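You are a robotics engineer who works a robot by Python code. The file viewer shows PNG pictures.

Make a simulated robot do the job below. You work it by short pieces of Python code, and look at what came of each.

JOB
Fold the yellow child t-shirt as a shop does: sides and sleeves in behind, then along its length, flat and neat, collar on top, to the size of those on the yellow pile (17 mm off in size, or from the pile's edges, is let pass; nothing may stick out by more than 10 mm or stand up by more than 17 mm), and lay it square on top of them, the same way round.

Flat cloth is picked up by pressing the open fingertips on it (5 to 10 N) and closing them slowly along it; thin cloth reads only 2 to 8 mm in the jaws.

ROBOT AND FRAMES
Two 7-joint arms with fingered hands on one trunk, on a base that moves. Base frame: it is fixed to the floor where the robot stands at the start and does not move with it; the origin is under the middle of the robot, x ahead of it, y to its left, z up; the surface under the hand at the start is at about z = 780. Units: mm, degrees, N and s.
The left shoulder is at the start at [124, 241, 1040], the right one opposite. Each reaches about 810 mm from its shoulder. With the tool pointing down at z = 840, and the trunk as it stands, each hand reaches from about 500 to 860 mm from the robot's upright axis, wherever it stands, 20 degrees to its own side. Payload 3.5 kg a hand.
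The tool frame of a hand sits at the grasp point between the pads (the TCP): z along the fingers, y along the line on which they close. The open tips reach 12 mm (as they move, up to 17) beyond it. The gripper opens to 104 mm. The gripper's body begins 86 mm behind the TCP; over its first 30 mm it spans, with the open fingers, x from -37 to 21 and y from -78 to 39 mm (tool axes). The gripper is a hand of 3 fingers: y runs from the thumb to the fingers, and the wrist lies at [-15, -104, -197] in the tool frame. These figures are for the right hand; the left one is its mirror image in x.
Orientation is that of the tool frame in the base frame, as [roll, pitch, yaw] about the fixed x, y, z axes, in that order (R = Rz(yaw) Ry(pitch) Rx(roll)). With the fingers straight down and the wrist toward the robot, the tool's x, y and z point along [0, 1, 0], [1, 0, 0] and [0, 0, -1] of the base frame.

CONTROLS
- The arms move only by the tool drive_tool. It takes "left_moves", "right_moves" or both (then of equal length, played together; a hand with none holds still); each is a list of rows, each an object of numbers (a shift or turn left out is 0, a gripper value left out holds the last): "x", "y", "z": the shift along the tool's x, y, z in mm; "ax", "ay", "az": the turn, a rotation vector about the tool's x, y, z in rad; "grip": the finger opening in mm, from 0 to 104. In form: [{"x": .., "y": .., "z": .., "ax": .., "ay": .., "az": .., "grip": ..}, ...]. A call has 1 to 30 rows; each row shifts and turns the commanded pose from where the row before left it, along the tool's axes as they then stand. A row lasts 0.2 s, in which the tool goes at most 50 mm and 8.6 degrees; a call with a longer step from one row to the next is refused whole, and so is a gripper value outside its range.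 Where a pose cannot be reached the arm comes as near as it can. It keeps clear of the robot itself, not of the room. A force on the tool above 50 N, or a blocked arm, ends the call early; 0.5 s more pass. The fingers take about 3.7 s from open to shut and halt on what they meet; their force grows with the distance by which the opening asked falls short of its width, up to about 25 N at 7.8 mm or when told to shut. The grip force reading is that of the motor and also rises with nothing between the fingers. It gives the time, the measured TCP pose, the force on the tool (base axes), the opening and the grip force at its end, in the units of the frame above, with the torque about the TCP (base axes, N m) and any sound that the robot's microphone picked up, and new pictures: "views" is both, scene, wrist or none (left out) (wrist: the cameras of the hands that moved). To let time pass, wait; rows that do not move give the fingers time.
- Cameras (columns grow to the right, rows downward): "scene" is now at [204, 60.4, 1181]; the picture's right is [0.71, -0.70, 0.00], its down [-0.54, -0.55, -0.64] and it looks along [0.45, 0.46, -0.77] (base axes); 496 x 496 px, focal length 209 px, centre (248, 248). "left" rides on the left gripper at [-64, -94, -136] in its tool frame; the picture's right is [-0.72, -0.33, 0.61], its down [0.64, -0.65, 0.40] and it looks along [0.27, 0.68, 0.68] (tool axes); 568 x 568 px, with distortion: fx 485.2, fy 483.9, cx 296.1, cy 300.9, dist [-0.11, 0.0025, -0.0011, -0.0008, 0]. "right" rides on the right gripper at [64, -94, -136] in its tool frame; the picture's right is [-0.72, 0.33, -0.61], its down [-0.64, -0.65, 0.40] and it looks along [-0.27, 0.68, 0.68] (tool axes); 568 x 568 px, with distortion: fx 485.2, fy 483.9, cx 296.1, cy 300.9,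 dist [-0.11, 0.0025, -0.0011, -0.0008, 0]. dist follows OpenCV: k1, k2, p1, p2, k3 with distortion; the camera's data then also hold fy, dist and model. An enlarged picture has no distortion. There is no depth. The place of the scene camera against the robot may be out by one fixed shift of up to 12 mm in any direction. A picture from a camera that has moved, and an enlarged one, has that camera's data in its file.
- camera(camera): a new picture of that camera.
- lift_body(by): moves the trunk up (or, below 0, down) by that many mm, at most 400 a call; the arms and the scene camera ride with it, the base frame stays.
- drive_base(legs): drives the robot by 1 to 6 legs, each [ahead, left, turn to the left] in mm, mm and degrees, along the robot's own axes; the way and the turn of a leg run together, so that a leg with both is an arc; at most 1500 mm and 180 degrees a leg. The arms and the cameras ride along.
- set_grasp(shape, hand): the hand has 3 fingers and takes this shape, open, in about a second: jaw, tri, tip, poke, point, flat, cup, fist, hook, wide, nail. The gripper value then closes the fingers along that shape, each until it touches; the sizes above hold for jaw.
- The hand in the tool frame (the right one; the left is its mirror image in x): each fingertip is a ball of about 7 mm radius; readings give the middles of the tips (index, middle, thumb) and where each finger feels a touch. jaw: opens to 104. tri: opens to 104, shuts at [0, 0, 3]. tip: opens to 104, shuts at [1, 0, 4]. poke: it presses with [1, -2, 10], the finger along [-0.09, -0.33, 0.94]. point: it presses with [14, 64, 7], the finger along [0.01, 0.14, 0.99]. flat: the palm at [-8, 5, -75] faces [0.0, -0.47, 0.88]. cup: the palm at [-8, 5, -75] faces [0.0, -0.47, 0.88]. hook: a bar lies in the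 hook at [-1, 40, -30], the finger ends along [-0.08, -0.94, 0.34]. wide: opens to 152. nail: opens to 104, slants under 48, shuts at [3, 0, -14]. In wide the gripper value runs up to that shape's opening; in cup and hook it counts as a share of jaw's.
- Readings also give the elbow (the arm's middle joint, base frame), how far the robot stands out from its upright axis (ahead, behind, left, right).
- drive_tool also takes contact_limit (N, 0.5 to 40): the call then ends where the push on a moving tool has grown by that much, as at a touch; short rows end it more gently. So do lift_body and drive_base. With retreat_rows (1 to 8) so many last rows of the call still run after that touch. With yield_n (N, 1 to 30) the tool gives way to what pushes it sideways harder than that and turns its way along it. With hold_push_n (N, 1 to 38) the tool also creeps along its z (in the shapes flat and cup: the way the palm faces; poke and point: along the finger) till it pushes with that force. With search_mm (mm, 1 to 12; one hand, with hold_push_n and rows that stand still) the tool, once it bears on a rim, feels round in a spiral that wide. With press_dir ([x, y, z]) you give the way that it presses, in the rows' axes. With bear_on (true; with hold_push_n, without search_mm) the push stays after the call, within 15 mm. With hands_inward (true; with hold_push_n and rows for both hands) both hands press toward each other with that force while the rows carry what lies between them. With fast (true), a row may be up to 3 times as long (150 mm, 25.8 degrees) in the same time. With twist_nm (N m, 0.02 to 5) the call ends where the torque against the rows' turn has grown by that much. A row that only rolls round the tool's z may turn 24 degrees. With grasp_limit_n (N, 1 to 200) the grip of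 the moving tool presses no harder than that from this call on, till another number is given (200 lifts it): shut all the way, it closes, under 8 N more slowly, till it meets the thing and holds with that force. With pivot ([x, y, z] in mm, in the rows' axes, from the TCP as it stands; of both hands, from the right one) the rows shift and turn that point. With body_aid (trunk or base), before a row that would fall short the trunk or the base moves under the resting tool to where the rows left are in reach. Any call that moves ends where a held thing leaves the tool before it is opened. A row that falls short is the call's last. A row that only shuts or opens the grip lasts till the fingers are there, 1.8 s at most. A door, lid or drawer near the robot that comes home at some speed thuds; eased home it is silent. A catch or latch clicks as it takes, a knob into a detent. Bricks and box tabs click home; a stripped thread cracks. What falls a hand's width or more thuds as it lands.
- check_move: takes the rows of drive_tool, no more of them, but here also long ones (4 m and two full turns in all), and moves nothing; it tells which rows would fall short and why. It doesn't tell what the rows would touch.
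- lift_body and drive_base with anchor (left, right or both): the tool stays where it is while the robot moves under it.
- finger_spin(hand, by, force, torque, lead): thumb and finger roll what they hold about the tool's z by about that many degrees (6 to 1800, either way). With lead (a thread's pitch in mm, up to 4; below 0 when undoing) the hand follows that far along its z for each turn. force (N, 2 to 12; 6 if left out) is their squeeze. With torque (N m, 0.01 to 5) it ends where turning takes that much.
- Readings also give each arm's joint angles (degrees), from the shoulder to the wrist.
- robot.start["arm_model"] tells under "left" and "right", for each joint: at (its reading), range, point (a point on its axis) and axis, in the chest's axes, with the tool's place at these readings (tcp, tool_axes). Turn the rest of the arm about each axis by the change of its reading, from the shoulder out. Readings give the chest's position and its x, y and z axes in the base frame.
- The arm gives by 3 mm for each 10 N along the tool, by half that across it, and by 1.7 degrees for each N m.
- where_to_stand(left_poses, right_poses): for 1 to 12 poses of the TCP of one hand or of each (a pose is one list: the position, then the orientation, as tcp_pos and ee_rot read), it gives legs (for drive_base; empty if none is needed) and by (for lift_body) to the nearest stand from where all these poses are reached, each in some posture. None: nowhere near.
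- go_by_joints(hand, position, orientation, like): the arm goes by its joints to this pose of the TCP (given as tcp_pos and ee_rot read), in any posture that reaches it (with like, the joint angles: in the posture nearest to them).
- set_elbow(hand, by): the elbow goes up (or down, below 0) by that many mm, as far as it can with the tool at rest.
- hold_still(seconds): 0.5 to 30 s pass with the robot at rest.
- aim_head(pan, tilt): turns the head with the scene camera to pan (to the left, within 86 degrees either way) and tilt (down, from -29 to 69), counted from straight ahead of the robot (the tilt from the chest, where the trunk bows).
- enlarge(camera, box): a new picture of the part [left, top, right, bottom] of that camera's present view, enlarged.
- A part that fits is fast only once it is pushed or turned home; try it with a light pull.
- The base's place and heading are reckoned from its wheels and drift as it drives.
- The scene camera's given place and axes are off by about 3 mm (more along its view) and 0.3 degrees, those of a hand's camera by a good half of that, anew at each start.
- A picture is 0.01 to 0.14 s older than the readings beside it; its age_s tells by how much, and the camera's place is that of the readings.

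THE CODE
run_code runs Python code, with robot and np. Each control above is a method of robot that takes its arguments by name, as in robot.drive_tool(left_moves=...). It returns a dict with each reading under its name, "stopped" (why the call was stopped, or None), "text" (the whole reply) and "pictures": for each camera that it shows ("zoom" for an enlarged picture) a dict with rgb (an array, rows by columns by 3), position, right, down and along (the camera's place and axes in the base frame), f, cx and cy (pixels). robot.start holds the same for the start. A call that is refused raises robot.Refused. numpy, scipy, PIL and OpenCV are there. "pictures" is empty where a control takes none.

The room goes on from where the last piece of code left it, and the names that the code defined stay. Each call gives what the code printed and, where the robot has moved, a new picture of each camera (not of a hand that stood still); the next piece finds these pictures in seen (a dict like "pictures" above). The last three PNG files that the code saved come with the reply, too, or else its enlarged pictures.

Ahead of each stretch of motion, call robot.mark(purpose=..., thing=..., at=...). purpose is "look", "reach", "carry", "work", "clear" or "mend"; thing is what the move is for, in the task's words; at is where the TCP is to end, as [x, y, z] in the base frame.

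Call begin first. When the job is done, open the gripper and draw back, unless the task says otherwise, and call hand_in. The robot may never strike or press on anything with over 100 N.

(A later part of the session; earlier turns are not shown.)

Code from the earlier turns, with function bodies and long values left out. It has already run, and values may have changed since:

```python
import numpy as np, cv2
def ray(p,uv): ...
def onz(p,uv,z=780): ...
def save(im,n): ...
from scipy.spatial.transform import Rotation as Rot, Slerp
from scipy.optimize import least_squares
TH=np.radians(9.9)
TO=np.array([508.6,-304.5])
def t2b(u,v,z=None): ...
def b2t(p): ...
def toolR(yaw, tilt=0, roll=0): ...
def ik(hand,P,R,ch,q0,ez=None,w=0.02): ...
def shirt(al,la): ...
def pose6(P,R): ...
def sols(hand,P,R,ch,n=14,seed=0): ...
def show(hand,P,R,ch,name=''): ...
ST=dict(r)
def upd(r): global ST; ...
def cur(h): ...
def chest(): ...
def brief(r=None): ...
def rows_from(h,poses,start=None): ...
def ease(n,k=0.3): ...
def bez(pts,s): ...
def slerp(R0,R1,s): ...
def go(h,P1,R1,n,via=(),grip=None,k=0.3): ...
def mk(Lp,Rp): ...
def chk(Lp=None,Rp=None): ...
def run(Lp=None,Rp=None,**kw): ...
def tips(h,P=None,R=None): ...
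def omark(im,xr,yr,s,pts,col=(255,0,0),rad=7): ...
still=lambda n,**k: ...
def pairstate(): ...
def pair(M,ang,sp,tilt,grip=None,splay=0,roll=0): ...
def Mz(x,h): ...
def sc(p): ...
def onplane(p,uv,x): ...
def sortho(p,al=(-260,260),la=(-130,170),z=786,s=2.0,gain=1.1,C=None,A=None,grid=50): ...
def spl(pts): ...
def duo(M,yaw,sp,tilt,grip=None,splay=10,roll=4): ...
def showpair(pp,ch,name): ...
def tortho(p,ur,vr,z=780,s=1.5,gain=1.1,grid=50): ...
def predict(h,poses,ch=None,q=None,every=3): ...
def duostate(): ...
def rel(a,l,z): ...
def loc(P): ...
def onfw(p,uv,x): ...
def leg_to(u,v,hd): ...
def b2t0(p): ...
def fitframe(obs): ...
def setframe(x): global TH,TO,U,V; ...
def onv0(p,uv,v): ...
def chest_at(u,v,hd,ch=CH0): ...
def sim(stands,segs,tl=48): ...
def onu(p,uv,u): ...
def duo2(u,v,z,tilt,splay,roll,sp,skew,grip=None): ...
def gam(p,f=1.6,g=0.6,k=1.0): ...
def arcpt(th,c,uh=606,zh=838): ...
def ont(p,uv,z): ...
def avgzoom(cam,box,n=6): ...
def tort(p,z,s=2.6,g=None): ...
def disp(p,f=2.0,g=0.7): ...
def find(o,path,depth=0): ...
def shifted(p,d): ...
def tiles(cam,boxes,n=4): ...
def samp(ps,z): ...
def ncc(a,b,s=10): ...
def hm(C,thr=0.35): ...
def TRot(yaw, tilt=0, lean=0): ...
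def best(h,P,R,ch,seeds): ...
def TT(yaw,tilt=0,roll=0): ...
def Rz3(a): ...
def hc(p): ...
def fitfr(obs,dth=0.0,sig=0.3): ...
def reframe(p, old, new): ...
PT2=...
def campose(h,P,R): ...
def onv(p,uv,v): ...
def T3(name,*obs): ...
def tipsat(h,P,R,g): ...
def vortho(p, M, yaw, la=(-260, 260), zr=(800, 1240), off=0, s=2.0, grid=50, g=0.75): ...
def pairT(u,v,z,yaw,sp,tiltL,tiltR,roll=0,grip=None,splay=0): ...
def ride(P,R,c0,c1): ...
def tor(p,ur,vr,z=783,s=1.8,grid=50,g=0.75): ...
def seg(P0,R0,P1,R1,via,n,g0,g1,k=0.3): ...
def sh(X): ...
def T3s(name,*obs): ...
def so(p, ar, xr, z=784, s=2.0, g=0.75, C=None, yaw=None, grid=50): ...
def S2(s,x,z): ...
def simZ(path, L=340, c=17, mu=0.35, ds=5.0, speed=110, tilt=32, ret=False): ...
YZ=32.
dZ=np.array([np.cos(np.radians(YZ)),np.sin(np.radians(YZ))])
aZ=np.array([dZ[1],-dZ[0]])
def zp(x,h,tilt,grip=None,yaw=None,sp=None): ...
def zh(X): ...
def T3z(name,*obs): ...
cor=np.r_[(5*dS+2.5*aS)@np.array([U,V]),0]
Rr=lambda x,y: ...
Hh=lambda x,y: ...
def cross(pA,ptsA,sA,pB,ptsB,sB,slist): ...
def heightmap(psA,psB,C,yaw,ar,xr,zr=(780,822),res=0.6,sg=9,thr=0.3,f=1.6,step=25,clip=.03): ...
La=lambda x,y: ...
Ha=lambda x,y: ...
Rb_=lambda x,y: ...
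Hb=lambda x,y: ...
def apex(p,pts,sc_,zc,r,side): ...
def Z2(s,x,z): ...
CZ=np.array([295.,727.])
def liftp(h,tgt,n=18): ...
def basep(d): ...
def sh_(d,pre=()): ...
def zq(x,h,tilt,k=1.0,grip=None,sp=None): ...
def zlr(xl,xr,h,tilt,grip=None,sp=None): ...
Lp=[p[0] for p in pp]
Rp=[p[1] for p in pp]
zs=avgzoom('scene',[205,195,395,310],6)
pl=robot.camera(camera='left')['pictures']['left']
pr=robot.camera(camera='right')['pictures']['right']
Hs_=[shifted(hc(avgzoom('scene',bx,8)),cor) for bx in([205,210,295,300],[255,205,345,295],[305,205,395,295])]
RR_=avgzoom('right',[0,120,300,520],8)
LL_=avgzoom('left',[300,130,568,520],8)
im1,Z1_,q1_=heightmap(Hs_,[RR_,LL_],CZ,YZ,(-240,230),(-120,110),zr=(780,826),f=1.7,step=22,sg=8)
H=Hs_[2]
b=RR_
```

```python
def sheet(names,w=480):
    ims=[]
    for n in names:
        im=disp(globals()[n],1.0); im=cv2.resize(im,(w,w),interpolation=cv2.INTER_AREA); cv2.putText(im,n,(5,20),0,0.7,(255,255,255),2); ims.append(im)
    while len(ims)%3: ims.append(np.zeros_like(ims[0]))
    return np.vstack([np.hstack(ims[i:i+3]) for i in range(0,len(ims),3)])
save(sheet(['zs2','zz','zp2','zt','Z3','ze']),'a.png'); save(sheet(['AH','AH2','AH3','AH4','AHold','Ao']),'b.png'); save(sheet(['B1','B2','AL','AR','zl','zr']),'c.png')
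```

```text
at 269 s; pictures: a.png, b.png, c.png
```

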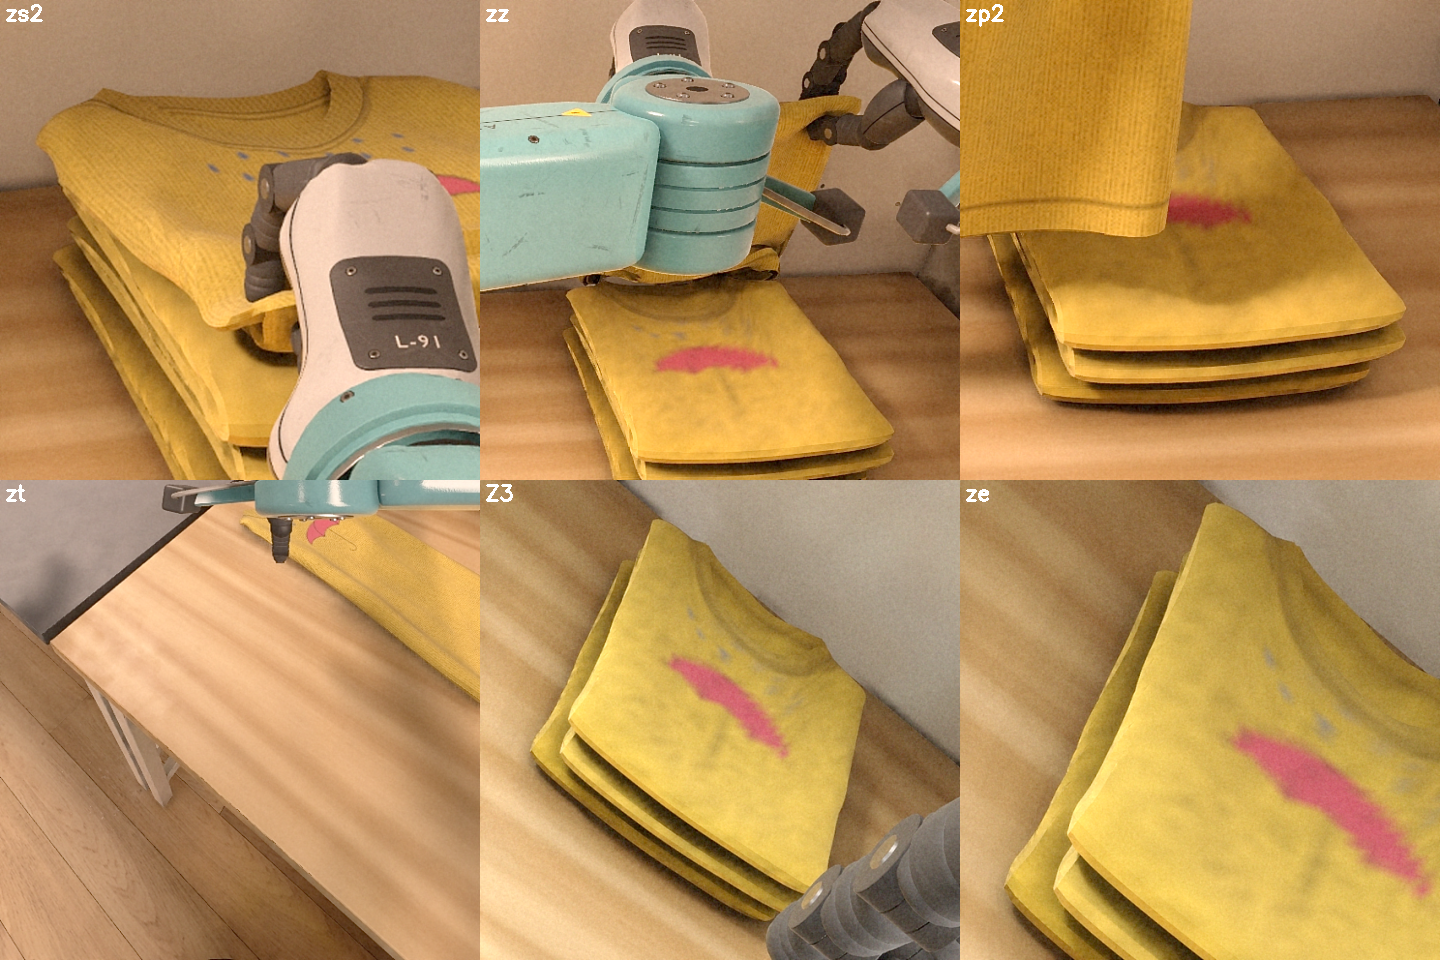

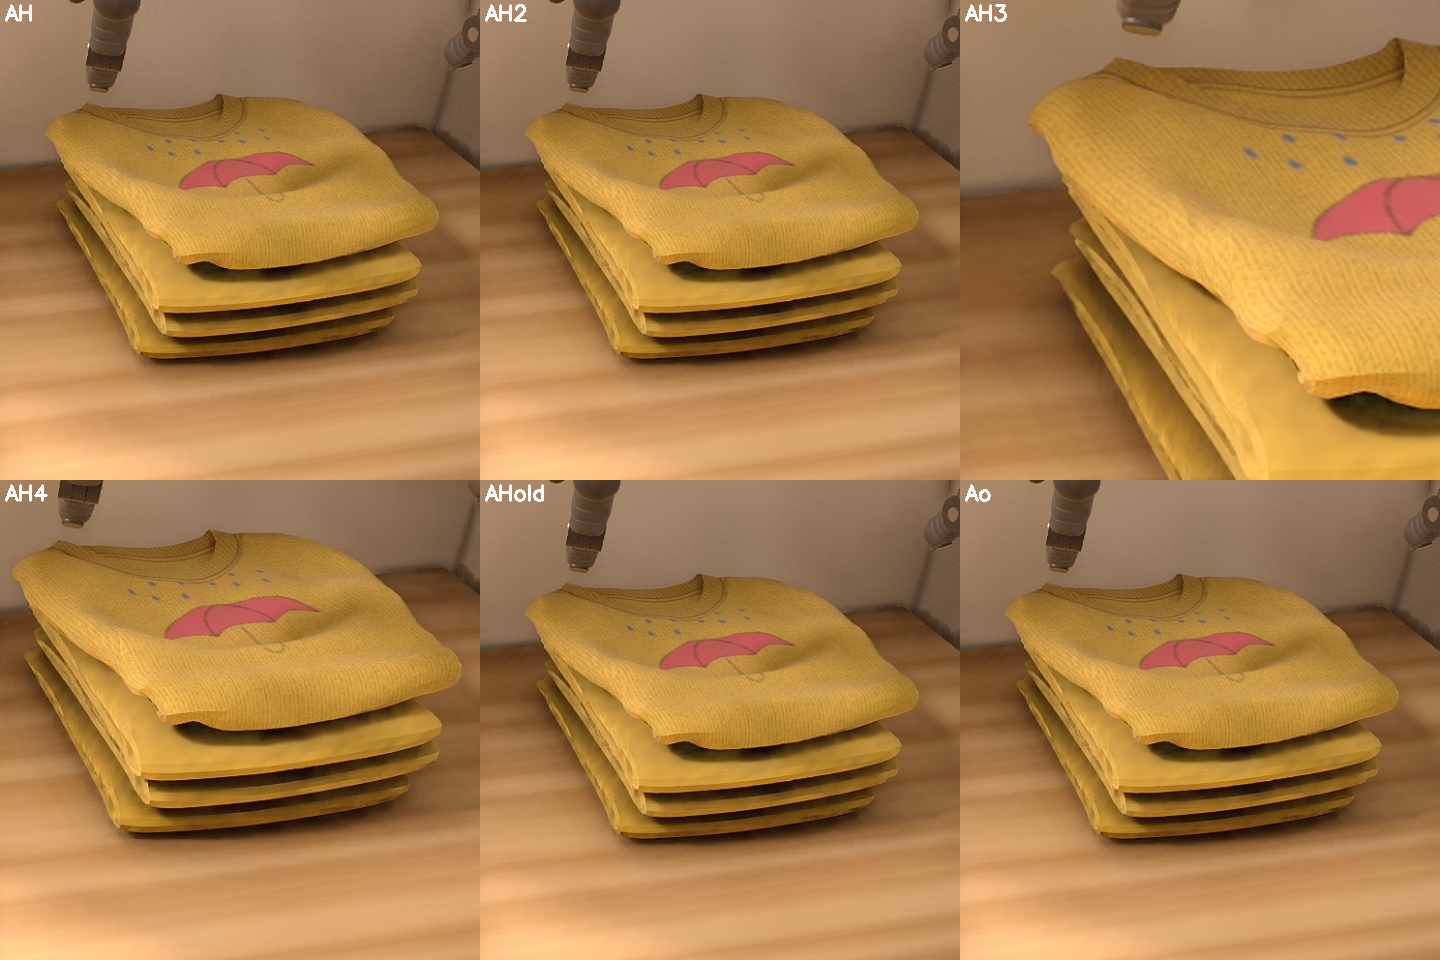

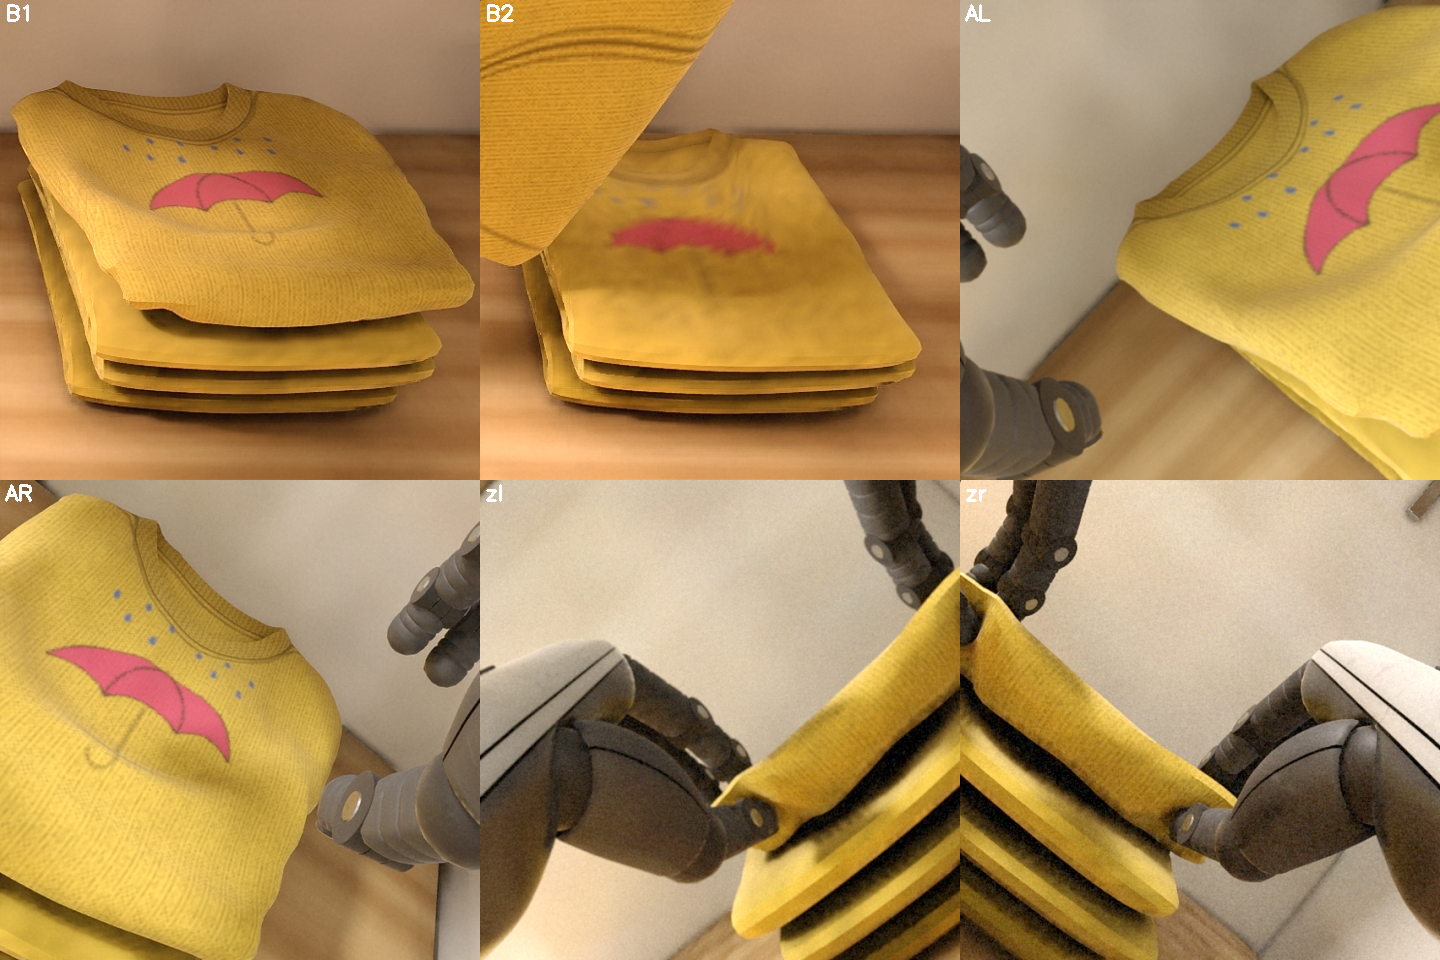

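```python
def basepose():
    x,y,h=ST['robot x, y, heading']; return np.r_[b2t([x,y]),h-np.degrees(TH)]
print(basepose(), ST['stands out'])
def asif(pose,stand):
    # pose seen from a robot at 'stand', put before the robot as it stands now
    x,y,h=ST['robot x, y, heading']; R=Rz3(h-(stand[2]+np.degrees(TH)))
    return (R@(np.asarray(pose[0])-t2b(stand[0],stand[1],0))+[x,y,0],R@pose[1],None)
YM=-61.2
def midp(z,sp=68,tilt=0,grip=None,splay=12,roll=14.5,s=-3,x=4.5): return duo(Z2(s,x,z),YM+np.degrees(TH),sp,tilt,grip,splay,roll)
for stand in[(-300,890,-20),(-300,950,-30),(-300,1000,-35),(-260,930,-22)]:
    print('====',stand)
    tg=[midp(z) for z in(900,794)]+[midp(1060,tilt=30)]
    Lp=[asif(t[0],stand) for t in tg]; Rp=[asif(t[1],stand) for t in tg]
    print(robot.check_move(**mk(Lp,Rp))['text'].split('left fingertips')[0])
    for h,pp in(('left',Lp),('right',Rp)):
        path=go(h,pp[0][0],pp[0][1],8); q=np.array(ST[h+'_joint angles'])
        for p in path: q,e,_=ik(h,p[0],p[1],chest(),q)
        for p in pp:
            for _ in range(2): q,e,pts=ik(h,p[0],p[1],chest(),q)
            print('  ',h,q.round(),'err %.0f'%e,'elbz',round(pts[3][2]))
print([j['range'] for j in robot.start['arm_model']['left']['joints']] if 'joints' in robot.start['arm_model']['left'] else robot.start['arm_model']['left'])
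```

```text
[-379.4  545.4   18.9] [670.0, 240.0, 450.0, 560.0]
==== (-300, 890, -20)
every row is in reach

   left [111.  30. -84.  73. 110. -64.  -9.] err 0 elbz 1045
   left [101.  31. -87.  74. 107. -55. -14.] err 0 elbz 994
   left [114.  42. -70.  87. 112. -50. -11.] err 0 elbz 1062
   right [ 105.    6.  -76.   95.   48. -107.  111.] err 0 elbz 1020
   right [ 95.   7. -84.  95.  38. -99. 116.] err 0 elbz 963
   right [ 134.   -3.  -87.   90.   51. -113.  106.] err 0 elbz 1159
==== (-300, 950, -30)
every row is in reach

   left [113.  40. -86.  79. 109. -61.  -2.] err 0 elbz 1050
   left [102.  40. -90.  79. 105. -50.  -6.] err 0 elbz 1002
   left [117.  51. -75.  93. 108. -46.  -3.] err 0 elbz 1069
   right [106.  -0. -77.  85.  48. -97. 101.] err 0 elbz 1025
   right [ 96.   1. -85.  85.  39. -89. 106.] err 0 elbz 968
   right [ 126.   -7.  -80.   84.   39. -108.   94.] err 0 elbz 1124
==== (-300, 1000, -35)
every row is in reach

   left [113.  40. -87.  77. 107. -60.   1.] err 0 elbz 1051
   left [103.  40. -90.  78. 103. -49.  -3.] err 0 elbz 1004
   left [119.  52. -77.  92. 103. -45.   2.] err 0 elbz 1072
   right [107.  -1. -77.  78.  48. -91.  94.] err 0 elbz 1027
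   right [ 97.  -0. -84.  79.  40. -83.  99.] err 0 elbz 971
   right [ 125.   -6.  -80.   81.   38. -100.   90.] err 0 elbz 1119
==== (-260, 930, -22)
every row is in reach

   left [112.  31. -85.  82. 106. -60.   2.] err 0 elbz 1050
   left [102.  31. -90.  83. 100. -50.  -1.] err 0 elbz 999
   left [117.  42. -73.  96. 104. -45.   3.] err 0 elbz 1071
   right [ 105.   13.  -75.  106.   50. -109.  113.] err 0 elbz 1018
   right [  95.   14.  -85.  106.   39. -101.  118.] err 0 elbz 961
   right [ 137.    5.  -89.  102.   56. -113.  111.] err 0 elbz 1176
{'at': [-52.79, 80.64, 129.45, 118.44, 103.81, -108.62, 22.18], 'range': [[-66.0, 170.0], [-23.0, 147.0], [-147.0, 147.0], [2.0, 144.0], [-164.0, 164.0], [-115.0, 115.0], [-172.0, 172.0]], 'point': [[20.0, 173.5, 0.0], [20.0, 240.5, 0.0], [8.3, 329.8, -8.9], [-12.7, 541.7, -1.9], [10.0, 536.3, 88.8], [58.7, 468.3, 258.6], [103.2, 468.3, 226.2]], 'axis': [[0.0, -1.0, 0.0], [0.6048, 0.0, -0.7964], [0.1296, -0.9867, 0.0984], [0.9663, 0.1034, -0.2357], [-0.2573, 0.3593, -0.897], [-0.2228, -0.9253, -0.3068], [-0.8089, -0.0001, 0.5879]], 'slides': [False, False, False, False, False, False, False], 'tcp': [216.2, 453.3, 100.4], 'tool_axes': [[0.001, 1.0, 0.0016], [0.9563, -0.0014, 0.2922], [0.2923, 0.0012, -0.9563]]}
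at 269 s; pictures: scene
```

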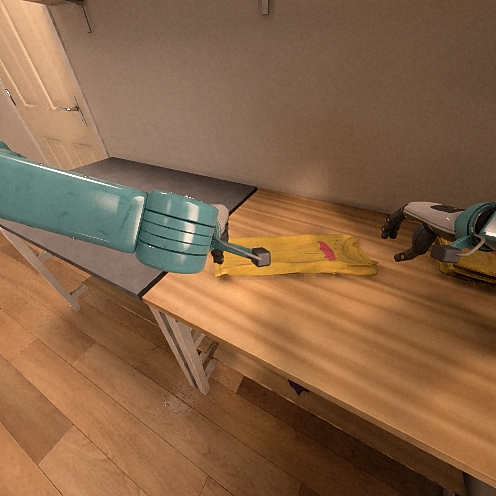

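```python
stand=(-300,950,-30)
for sp,splay in((68,12),(68,16),(76,12),(76,16),(60,14)):
    res=[]
    for roll in(6,8,10,12,14,16):
        tg=[midp(900,sp=140,splay=splay,roll=roll),midp(794,sp=sp,splay=splay,roll=roll,grip=56)]
        t=robot.check_move(**mk([asif(t[0],stand) for t in tg],[asif(t[1],stand) for t in tg]))['text']
        res.append((roll,'ok' if t.startswith('every') else t.split('\n')[0][:70]))
        if t.startswith('every'): break
    print(sp,splay,res[-2:])
```

```text
68 12 [(6, 'ok')]
68 16 [(6, 'ok')]
76 12 [(6, 'ok')]
76 16 [(6, 'ok')]
60 14 [(6, 'ok')]
at 269 s; pictures: scene
```

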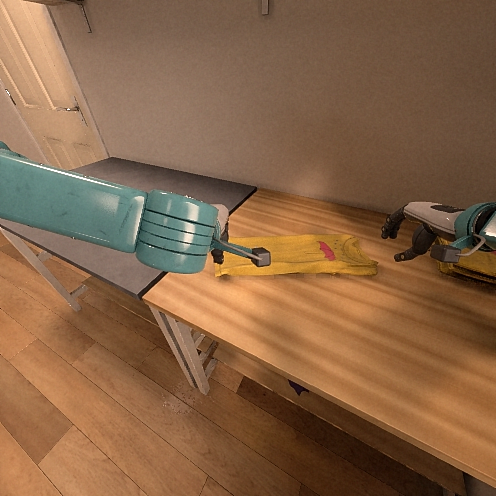

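```python
leg=leg_to(-300,950,-28.3); print(leg)
robot.mark(purpose='reach',thing='middle line of the yellow child t-shirt',at=[float(x) for x in midp(794,sp=70)[1][0]])
FR_old=(TO.copy(),TH)
r=upd(robot.drive_base(legs=[leg])); brief(r); print(basepose())
```

```text
[47.30739991248187, 421.5235770647478, -47.1895021688712]
t 271.7 stopped None chest [166.6, 548.1, 1032.6] base [61.8, 580.7, -18.2]
  left [630.9, 520.0, 907.8] [161.9, 0.0, 80.9] F [-0.1, 0.2, 0.4] gap 39.2 gf 0.1 q [ 128.   33. -102.  129.   48.  -93.  106.] elb [ 216. 1128.] 1111.0
  right [576.3, 166.4, 907.7] [161.9, -0.3, 81.2] F [0.0, -0.7, -0.8] gap 38.4 gf 0.1 q [102.  62. -76. 121.  49. -64.  56.] elb [-251.  379.] 1018.0
[-296.8  950.8  -26.1]
at 272 s; pictures: scene, right, left
```

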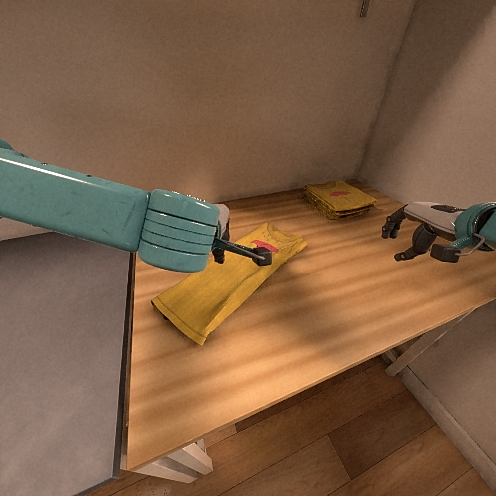

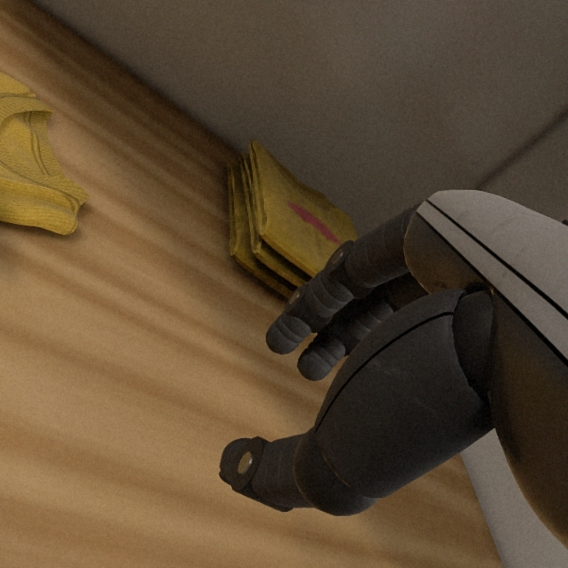

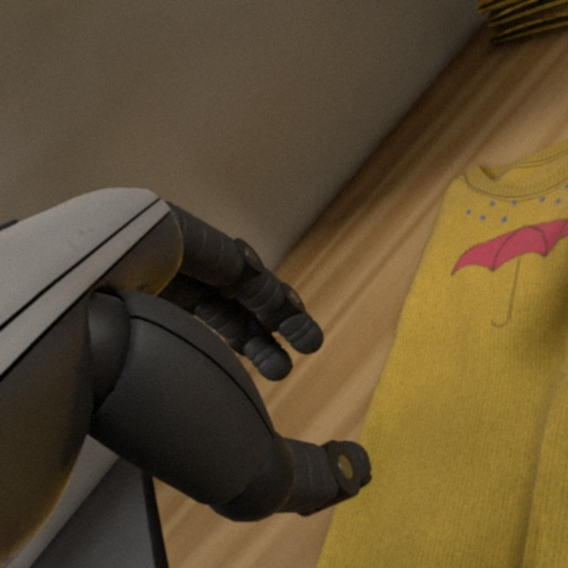

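```python
A=avgzoom('left',[420,130,568,340],6); B=avgzoom('right',[0,50,360,330],6); C1=avgzoom('scene',[240,170,390,280],6); C2=avgzoom('scene',[140,260,240,360],6)
save(disp(A,1.6),'a.png'); save(disp(B,1.8),'b.png'); save(np.hstack([disp(C1,2.0),disp(C2,2.0)[:, :700]]),'c.png')
```

```text
at 272 s; pictures: a.png, b.png, c.png
```

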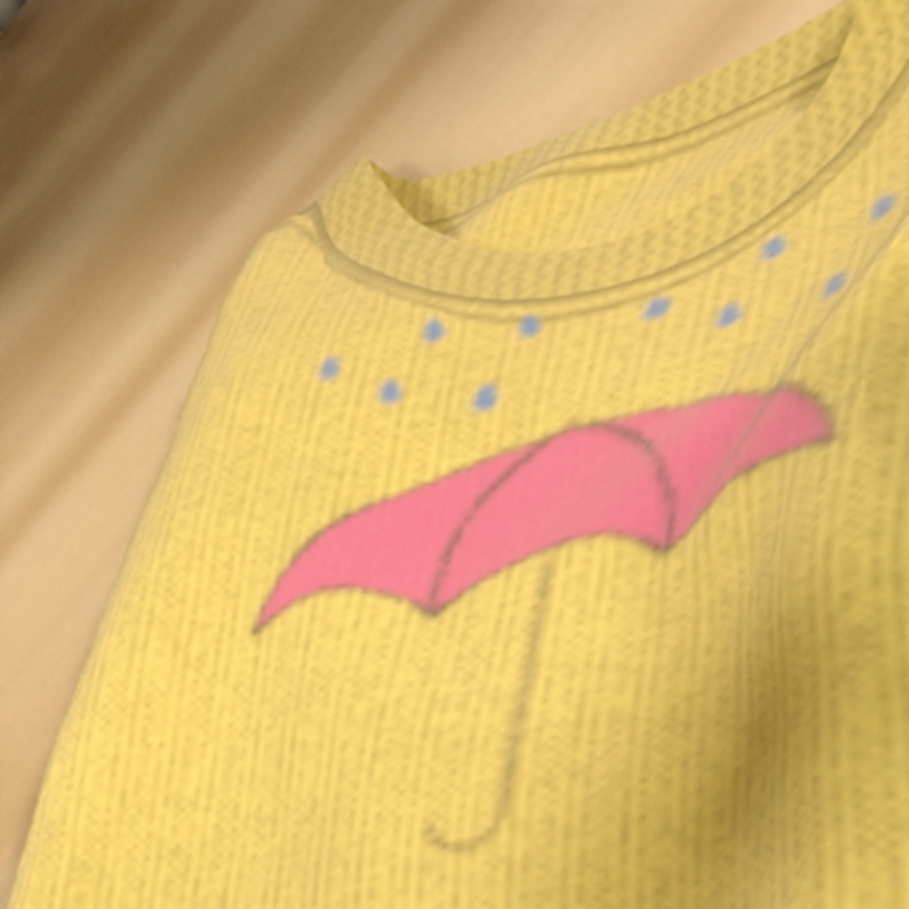

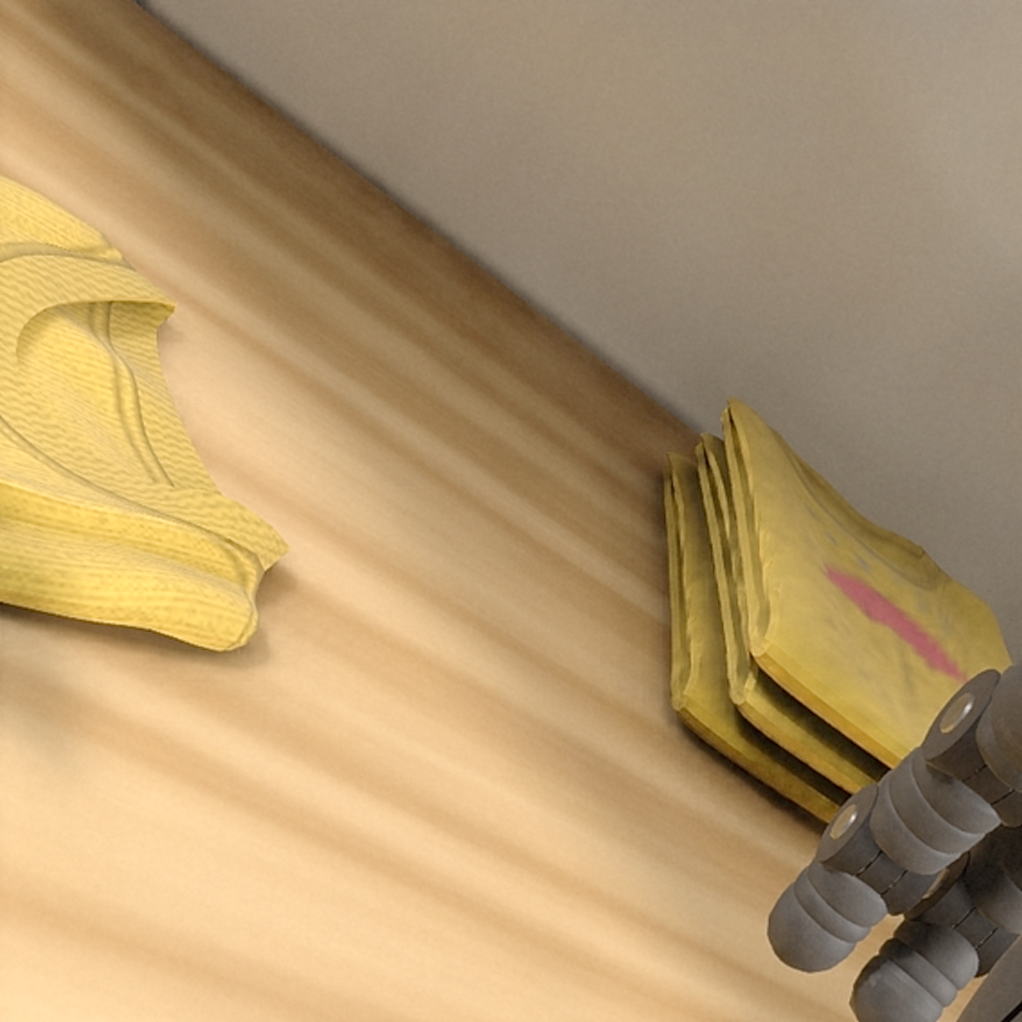

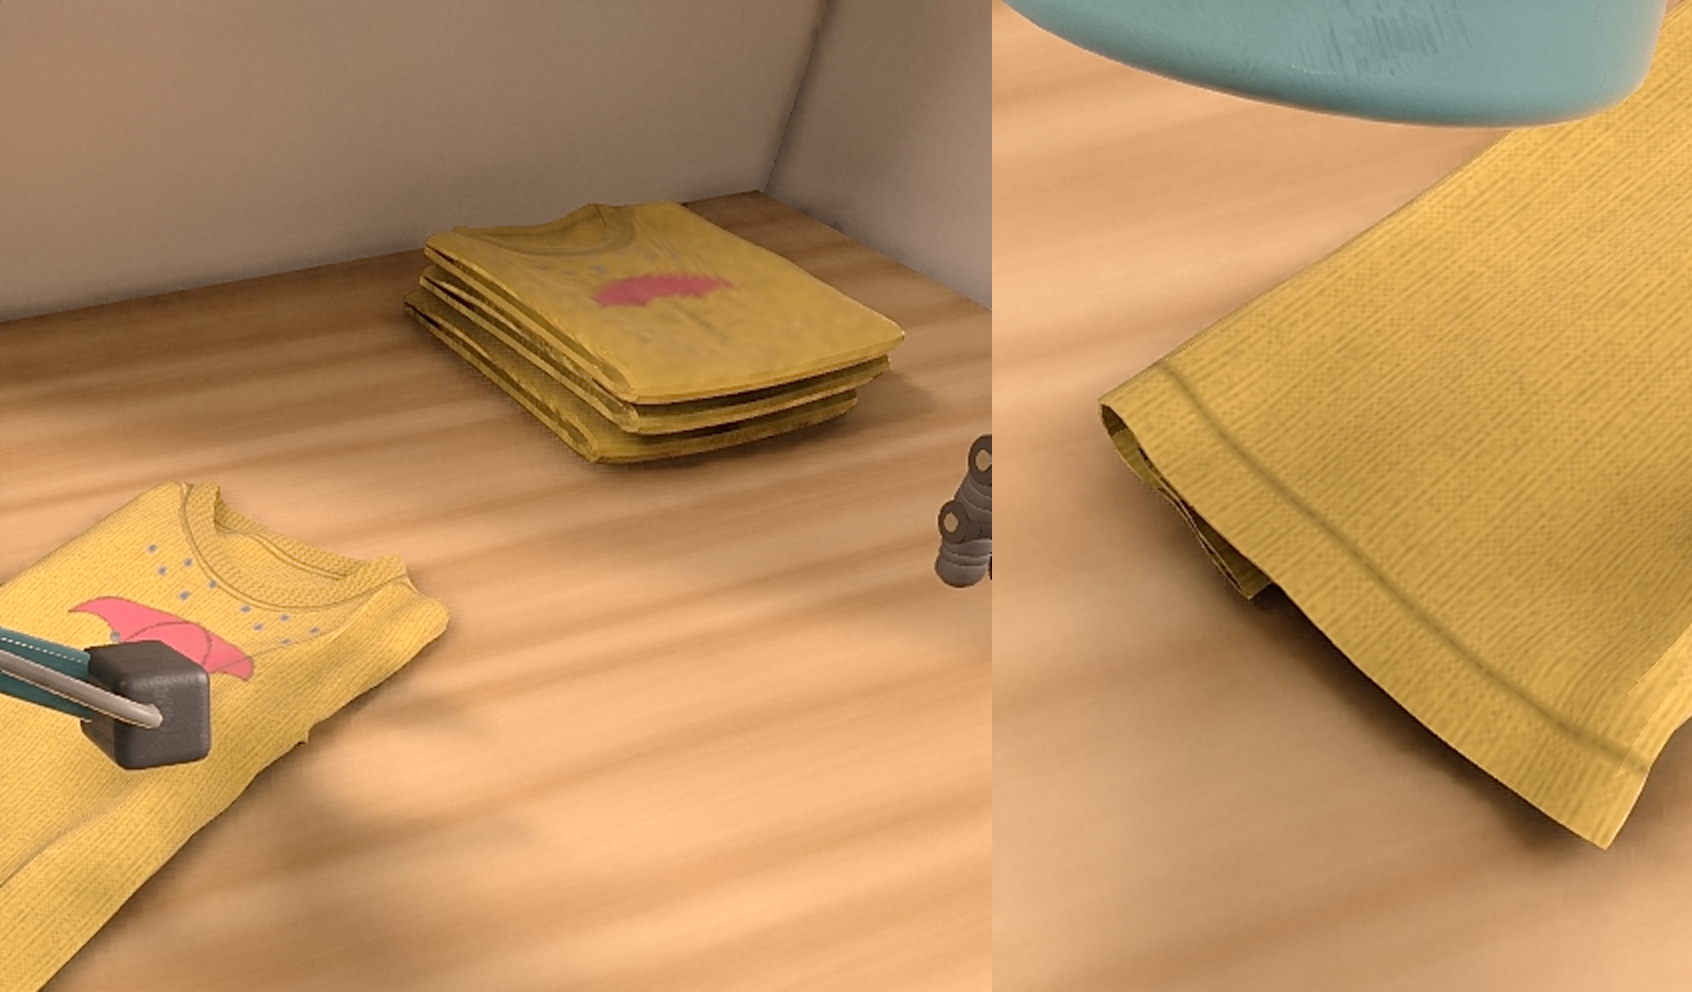

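```python
def zq3(s,x,z): q=CZ+s*aZ+x*dZ; return (q[0],q[1],z)
CORR=Rz3(-26.8)@cor   # in robot axes
def hh(p): return shifted(hc(p),Rz3(ST['robot x, y, heading'][2])@CORR)
F={'uf':zq3(83.3,46.1,797),'rf':zq3(81.8,15.5,793.6),'rn':zq3(82.7,-20.4,793.7),'un':zq3(83.9,-47,805.6),'df':zq3(139.7,38.2,803.1),'dn2':zq3(143.1,-46.2,793.5),'cf':zq3(219.9,50.4,792.2),'cn':zq3(211.6,-62.1,800.3)}
obs=[(A,np.array(uv)/1.6,F[k]) for k,uv in(('uf',(254,632)),('rf',(432,612)),('rn',(668,549)),('df',(330,368)),('dn2',(883,207)),('cf',(371,160)))]
obs+=[(B,np.array(uv)/1.8,q) for uv,q in(((175,307),F['cf']),((289,549),F['cn']),((757,658),PT2['topNL']),((678,712),PT2['botNL']),((738,703),PT2['midNL']))]
x=fitfr(obs,dth=2.0,sig=1.0); setframe(x); print(basepose())
H=hh(C1)
for n,u1,u2 in[('uf',(254,632),(68,610)),('df',(330,368),(152,548)),('dn2',(883,207),(315,631)),('un',(833,437),(248,680)),('cf',(371,160),(218,486))]: T3z(n,(A,u1,1.6),(H,u2,2.0))
T3z('cf',(B,(175,307),1.8),(H,(218,486),2.0),(A,(371,160),1.6)); T3z('cn',(B,(289,549),1.8),(H,(402,557),2.0))
T3('NL',(B,(757,658),1.8),(H,(636,401),2.0)); T3('botNL',(B,(678,712),1.8),(H,(598,461),2.0)); T3('FL',(B,(730,402),1.8),(H,(425,243),2.0))
H2=hh(C2); L0o=reframe(LL_,FR_old,(TO,TH))
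T3z('hem far top',(L0o,(275,507),1.7),(H2,(108,401),2.0)); T3z('hem near',(L0o,(474,889),1.7),(H2,(613,850),2.0)); T3z('stitch far',(L0o,(307,484),1.7),(H2,(168,358),2.0))
print('far seam corner',[zh(onz(H2,np.array((260,600))/2,z)).round() for z in(782,786)])
```

```text
fit [ 532.8 -307.6] 11.09 res 2.3
[-291.4  962.3  -29.3]
uf s,x,z [ 95.8  54.9 787. ] [0.4 0.4]
df s,x,z [148.6  43.7 796.8] [0.1 0.1]
dn2 s,x,z [150.2 -44.6 787.5] [0.2 0.2]
un s,x,z [ 93.8 -41.9 795.7] [0.7 0.7]
cf s,x,z [223.2  51.9 789.4] [0.1 0.1]
cf s,x,z [223.5  52.  789. ] [0.3 0.1 0.2]
cn s,x,z [220.6 -52.8 791. ] [0.4 0.4]
NL [389.1 370.9] 834.0 [1.2 1.2]
botNL [400.4 372.1] 792.7 [0.9 0.9]
FL [583.3 368.8] 837.2 [0.8 0.8]
hem far top s,x,z [-215.9   97.5  798.9] [2.5 2.5]
hem near s,x,z [-215.1  -60.2  786.6] [2.3 2.3]
stitch far s,x,z [-201.4   96.3  798.6] [3.2 3.2]
far seam corner [array([-220.,   44.,  782.]), array([-221.,   41.,  786.])]
at 272 s; pictures: none, as the robot has not moved
```

```python
def unhh_old(p): return p   # old head pictures already carry hc+cor
O={}  # name -> list of (picture, uv, era, ishead)
def add(n,p,uv,s,era,head): O.setdefault(n,[]).append((p,np.array(uv,float)/s,era,head))
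for n,u1,u2 in[('uf',(328,312),(133,402)),('rf',(272,365),(164,483)),('rn',(213,433),(217,577)),('un',(184,467),(274,615)),('df',(481,427),(352,391)),('dn1',(331,579),(425,620)),('dn2',(374,632),(496,636)),('dn3',(400,601),(475,597)),('cf',(659,566),(602,381))]:
    add(n,RR_,u1,1.7,0,0); add(n,Hs_[2],u2,2,0,1)
add('cn',Hs_[2],(811,640),2,0,1)
for n,u in(('uf',(254,632)),('rf',(432,612)),('rn',(668,549)),('un',(833,437)),('df',(330,368)),('dn1',(835,285)),('dn2',(883,207)),('dn3',(773,247)),('cf',(371,160))): add(n,A,u,1.6,1,0)
for n,u in(('cf',(175,307)),('cn',(289,549)),('topNL',(757,658)),('botNL',(678,712)),('midNL',(738,703)),('FL',(730,402))): add(n,B,u,1.8,1,0)
for n,u in(('uf',(68,610)),('un',(248,680)),('df',(152,548)),('dn1',(285,643)),('dn2',(315,631)),('dn3',(284,618)),('cf',(218,486)),('cn',(402,557)),('topNL',(636,401)),('botNL',(598,461)),('midNL',(637,432)),('FL',(425,243)),('topNR',(904,338))): add(n,H,u,2,1,1)
add('hn',LL_,(474,889),1.7,0,0); add('hn',Hs_[0],(119,739),2,0,1); add('hn',H2,(613,850),2,1,1)
add('hf',LL_,(275,507),1.7,0,0); add('hf',H2,(108,401),2,1,1)
names=list(O); hd=[26.8,ST['robot x, y, heading'][2]]
rays={n:[(*ray(p,uv),era,head) for p,uv,era,head in O[n]] for n in names}
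def tob(q,fr): c,s=np.cos(fr[2]),np.sin(fr[2]); return np.array([fr[0]+c*q[0]-s*q[1],fr[1]+s*q[0]+c*q[1],q[2]])
fr0=np.r_[FR_old[0],FR_old[1]]
def f(x):
    frs=[fr0,x[:3]]; o=[]
    for i,n in enumerate(names):
        q=x[9+3*i:12+3*i]
        for oo,d,era,head in rays[n]:
            if head:
                R=Rz3(hd[era]); oo=oo+R@x[3:6]; d=Rot.from_rotvec(R@np.radians(x[6:9])).apply(d)
            e=tob(q,frs[era])-oo; o+=list((e-(e@d)*d)/(1.0 if n[0] in'urd' else 1.6))
        if n in PT2: o+=list((q-PT2[n])/4)
    return np.r_[o,x[3:6]/6,x[6:9]/0.3]
x0=np.r_[TO,TH,np.zeros(6),np.concatenate([PT2.get(n,(300,700,795)) for n in names])]
s=least_squares(f,x0); x=s.x; print('frame',x[:2].round(1),np.degrees(x[2]).round(2),'head',x[3:9].round(2),'rms',np.sqrt((s.fun**2).mean()).round(2))
setframe(x[:3]); PTS={n:x[9+3*i:12+3*i] for i,n in enumerate(names)}
for n in names: print(n,PTS[n].round(1),zh(t2b(*PTS[n])).round(1))
HX=x[3:9].copy()
def hh2(p):
    R=Rz3(ST['robot x, y, heading'][2]); q=shifted(hh(p),R@HX[:3]); Q=Rot.from_rotvec(R@np.radians(HX[3:])).as_matrix()
    for k in('right','down','along'): q[k]=Q@np.asarray(q[k])
    return q
print(basepose())
zs=avgzoom('scene',[140,190,320,370],6)
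save(so(hh2(zs),(-260,260),(-130,140),z=797,C=CZ,yaw=YZ,s=2.4),'o.png')
print('far seam corner',[zh(onz(hh2(C2),np.array((260,600))/2,z)).round() for z in(782,786)])
```

```text
frame [ 524.  -305.8] 10.34 head [ 1.9 -0.8 -1.3 -0.1  0.1  0.3] rms 0.27
uf [379.1 681.5 796.5] [ 83.2  47.2 796.5]
rf [353.  666.8 792.3] [ 81.8  17.3 792.3]
rn [322.8 646.9 792.4] [ 82.6 -18.9 792.4]
un [300.9 631.8 804.4] [ 83.9 -45.5 804.4]
df [403.9 629.8 801.5] [140.1  40.9 801.5]
dn1 [328.5 598.4 794.1] [126.8 -39.8 794.1]
dn2 [332.2 581.8 793. ] [142.9 -45.4 793. ]
dn3 [348.1 588.1 790.1] [145.9 -28.6 790.1]
cf [458.8 568.  788.9] [221.7  54.7 788.9]
cn [370.8 512.9 789.4] [221.7 -49.2 789.4]
topNL [401.2 367.1 828.9] [ 361.5 -100.7  828.9]
botNL [411.7 369.3 787.4] [365.2 -90.6 787.4]
midNL [402.8 358.7 808.4] [ 369.4 -103.8  808.4]
FL [590.4 372.3 835.4] [457.4  62.6 835.4]
topNR [403.7 189.2 831.3] [ 513.7 -192.8  831.3]
hn [126.5 874.6 788.9] [-214.5  -64.7  788.9]
hf [259.7 960.2 799.2] [-216.5   93.7  799.2]
[-295.6  955.   -28.5]
far seam corner [array([-222.,   38.,  782.]), array([-222.,   36.,  786.])]
at 272 s; pictures: o.png
```

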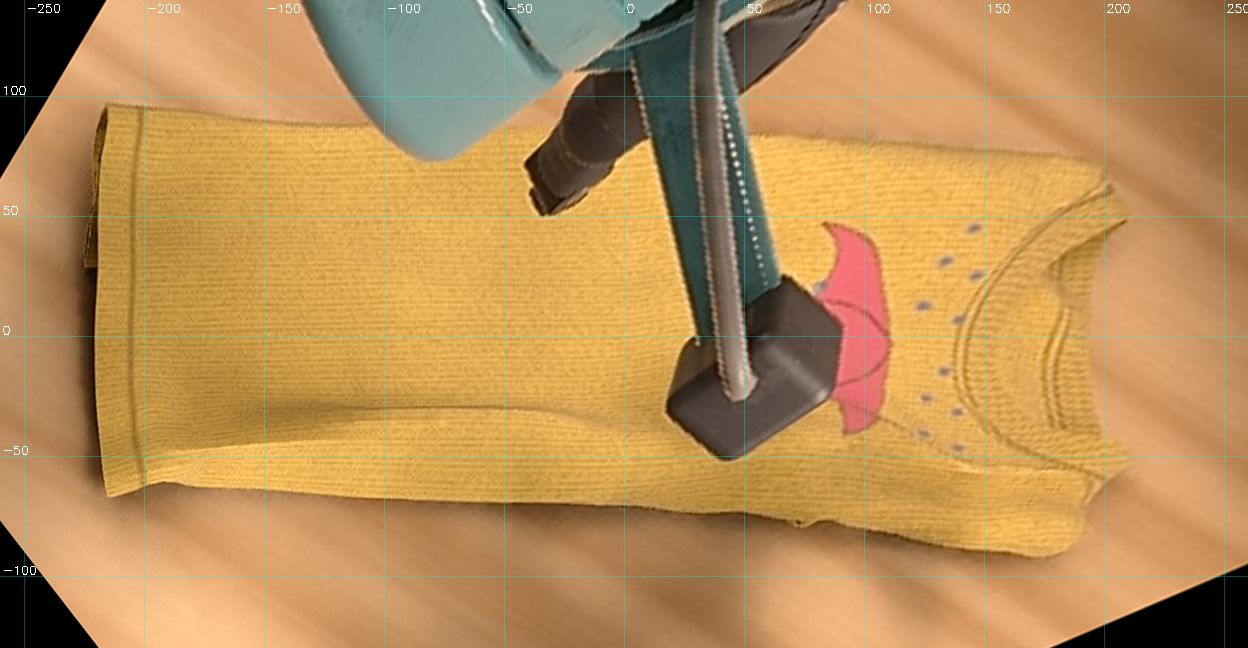

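```python
def midp(z,sp=72,tilt=3,grip=None,splay=13,roll=11,s=-2,x=6): return duo(Z2(s,x,z),YM+np.degrees(TH),sp,tilt,grip,splay,roll)
L1,R1=midp(832,grip=56); La,Ra=midp(900,sp=110)
n=16
Lp=seg(*cur('left'),L1[0],L1[1],[La[0]],n,39,56); Rp=seg(*cur('right'),R1[0],R1[1],[Ra[0]],n,39,56)
# finish the turn a little before the hands meet
for pp,h,T in((Lp,'left',L1),(Rp,'right',R1)):
    R0=cur(h)[1]
    for i,e in enumerate(list(ease(14))+[1,1]): pp[i]=(pp[i][0],slerp(R0,T[1],e),pp[i][2])
def camc(h,P,R): return P+R@np.array([69.4*(-1 if h=='left' else 1),-107.6,-149.6])
print([round(np.linalg.norm(camc('left',*a[:2])-camc('right',*b[:2]))) for a,b in zip(Lp,Rp)])
chk(Lp,Rp); predict('left',Lp,every=4); predict('right',Rp,every=4)
```

```text
[214, 199, 178, 153, 130, 109, 92, 79, 69, 62, 58, 54, 51, 48, 44, 43]
left_moves max step 12.3 mm 5.4 deg
right_moves max step 34.4 mm 2.9 deg
every row is in reach
left fingertips at the last pose, as now bent (base frame): [[721.0, 463.0, 831.0], [736.0, 471.0, 828.0], [702.0, 515.0, 828.0]]
right fingertips at the last pose, as now bent (base frame): [[684.0, 434.0, 830.0], [674.0, 419.0, 827.0], [637.0, 462.0, 827.0]]
  left 3 [ 126.   41. -102.  122.   51.  -73.   87.] err 0 elb [ 224. 1148.] 1099
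  left 7 [ 122.   44. -102.  105.   70.  -49.   50.] err 0 elb [ 226. 1163.] 1080
  left 11 [112.  40. -94.  86. 100. -48.   4.] err 0 elb [ 234. 1138.] 1043
  left 15 [109.  38. -93.  82. 104. -48.  -4.] err 0 elb [ 235. 1129.] 1028
  right 3 [104.  45. -78. 120.  44. -80.  73.] err 0 elb [-183.  403.] 1016
  right 7 [104.  20. -80. 107.  42. -94.  91.] err 0 elb [-76. 477.] 1011
  right 11 [101.   6. -80.  92.  41. -98. 100.] err 0 elb [-32. 539.] 996
  right 15 [ 99.   2. -82.  88.  40. -97. 102.] err 0 elb [-26. 554.] 985
at 272 s; pictures: scene
```

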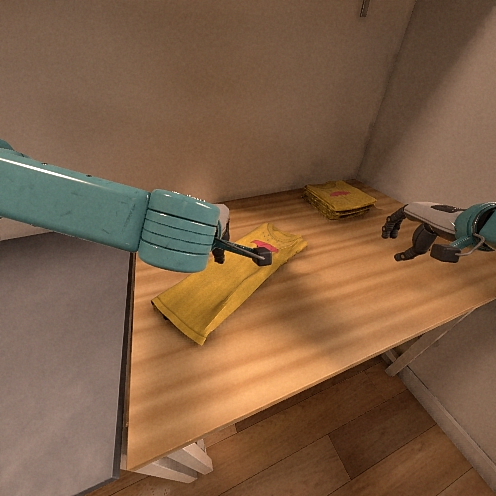

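```python
r=run(Lp,Rp)
for h in('left','right'): print(h,zh(cur(h)[0]).round(1),[zh(t).round(1) for t in tips(h)])
pl=robot.camera(camera='left')['pictures']['left']; pr=robot.camera(camera='right')['pictures']['right']
save(np.vstack([so(pl,(-120,260),(-120,120),z=797,C=CZ,yaw=YZ,s=2.2),so(pr,(-120,260),(-120,120),z=797,C=CZ,yaw=YZ,s=2.2)]),'o.png')
zs=avgzoom('scene',[120,140,360,380],4); save(disp(zs,1.8),'z.png')
```

```text
t 275.3 stopped None chest [166.9, 548.3, 1032.2] base [62.0, 581.1, -18.2]
  left [714.5, 490.8, 831.9] [177.0, 10.3, 25.6] F [0.7, -0.5, 0.2] gap 54.8 gf 0.0 q [111.  38. -97.  82. 106. -46.  -4.] elb [ 235. 1129.] 1037.0
  right [658.8, 445.5, 831.4] [177.1, -10.1, 52.6] F [0.3, -0.4, -0.8] gap 54.8 gf 0.0 q [ 99.   2. -81.  88.  40. -97. 102.] elb [-25. 555.] 984.0
left [ -0.3  41.9 831.9] [array([ 31.7,  24.6, 830.6]), array([ 36.3,  42. , 827.9]), array([-34.9,  50.8, 827.1])]
right [ -4.3 -29.8 831.4] [array([ 29. , -17.4, 830.5]), array([ 32.6, -33.6, 827.9]), array([-39.6, -35.8, 826.3])]
at 275 s; pictures: scene, right, left, o.png, z.png
```

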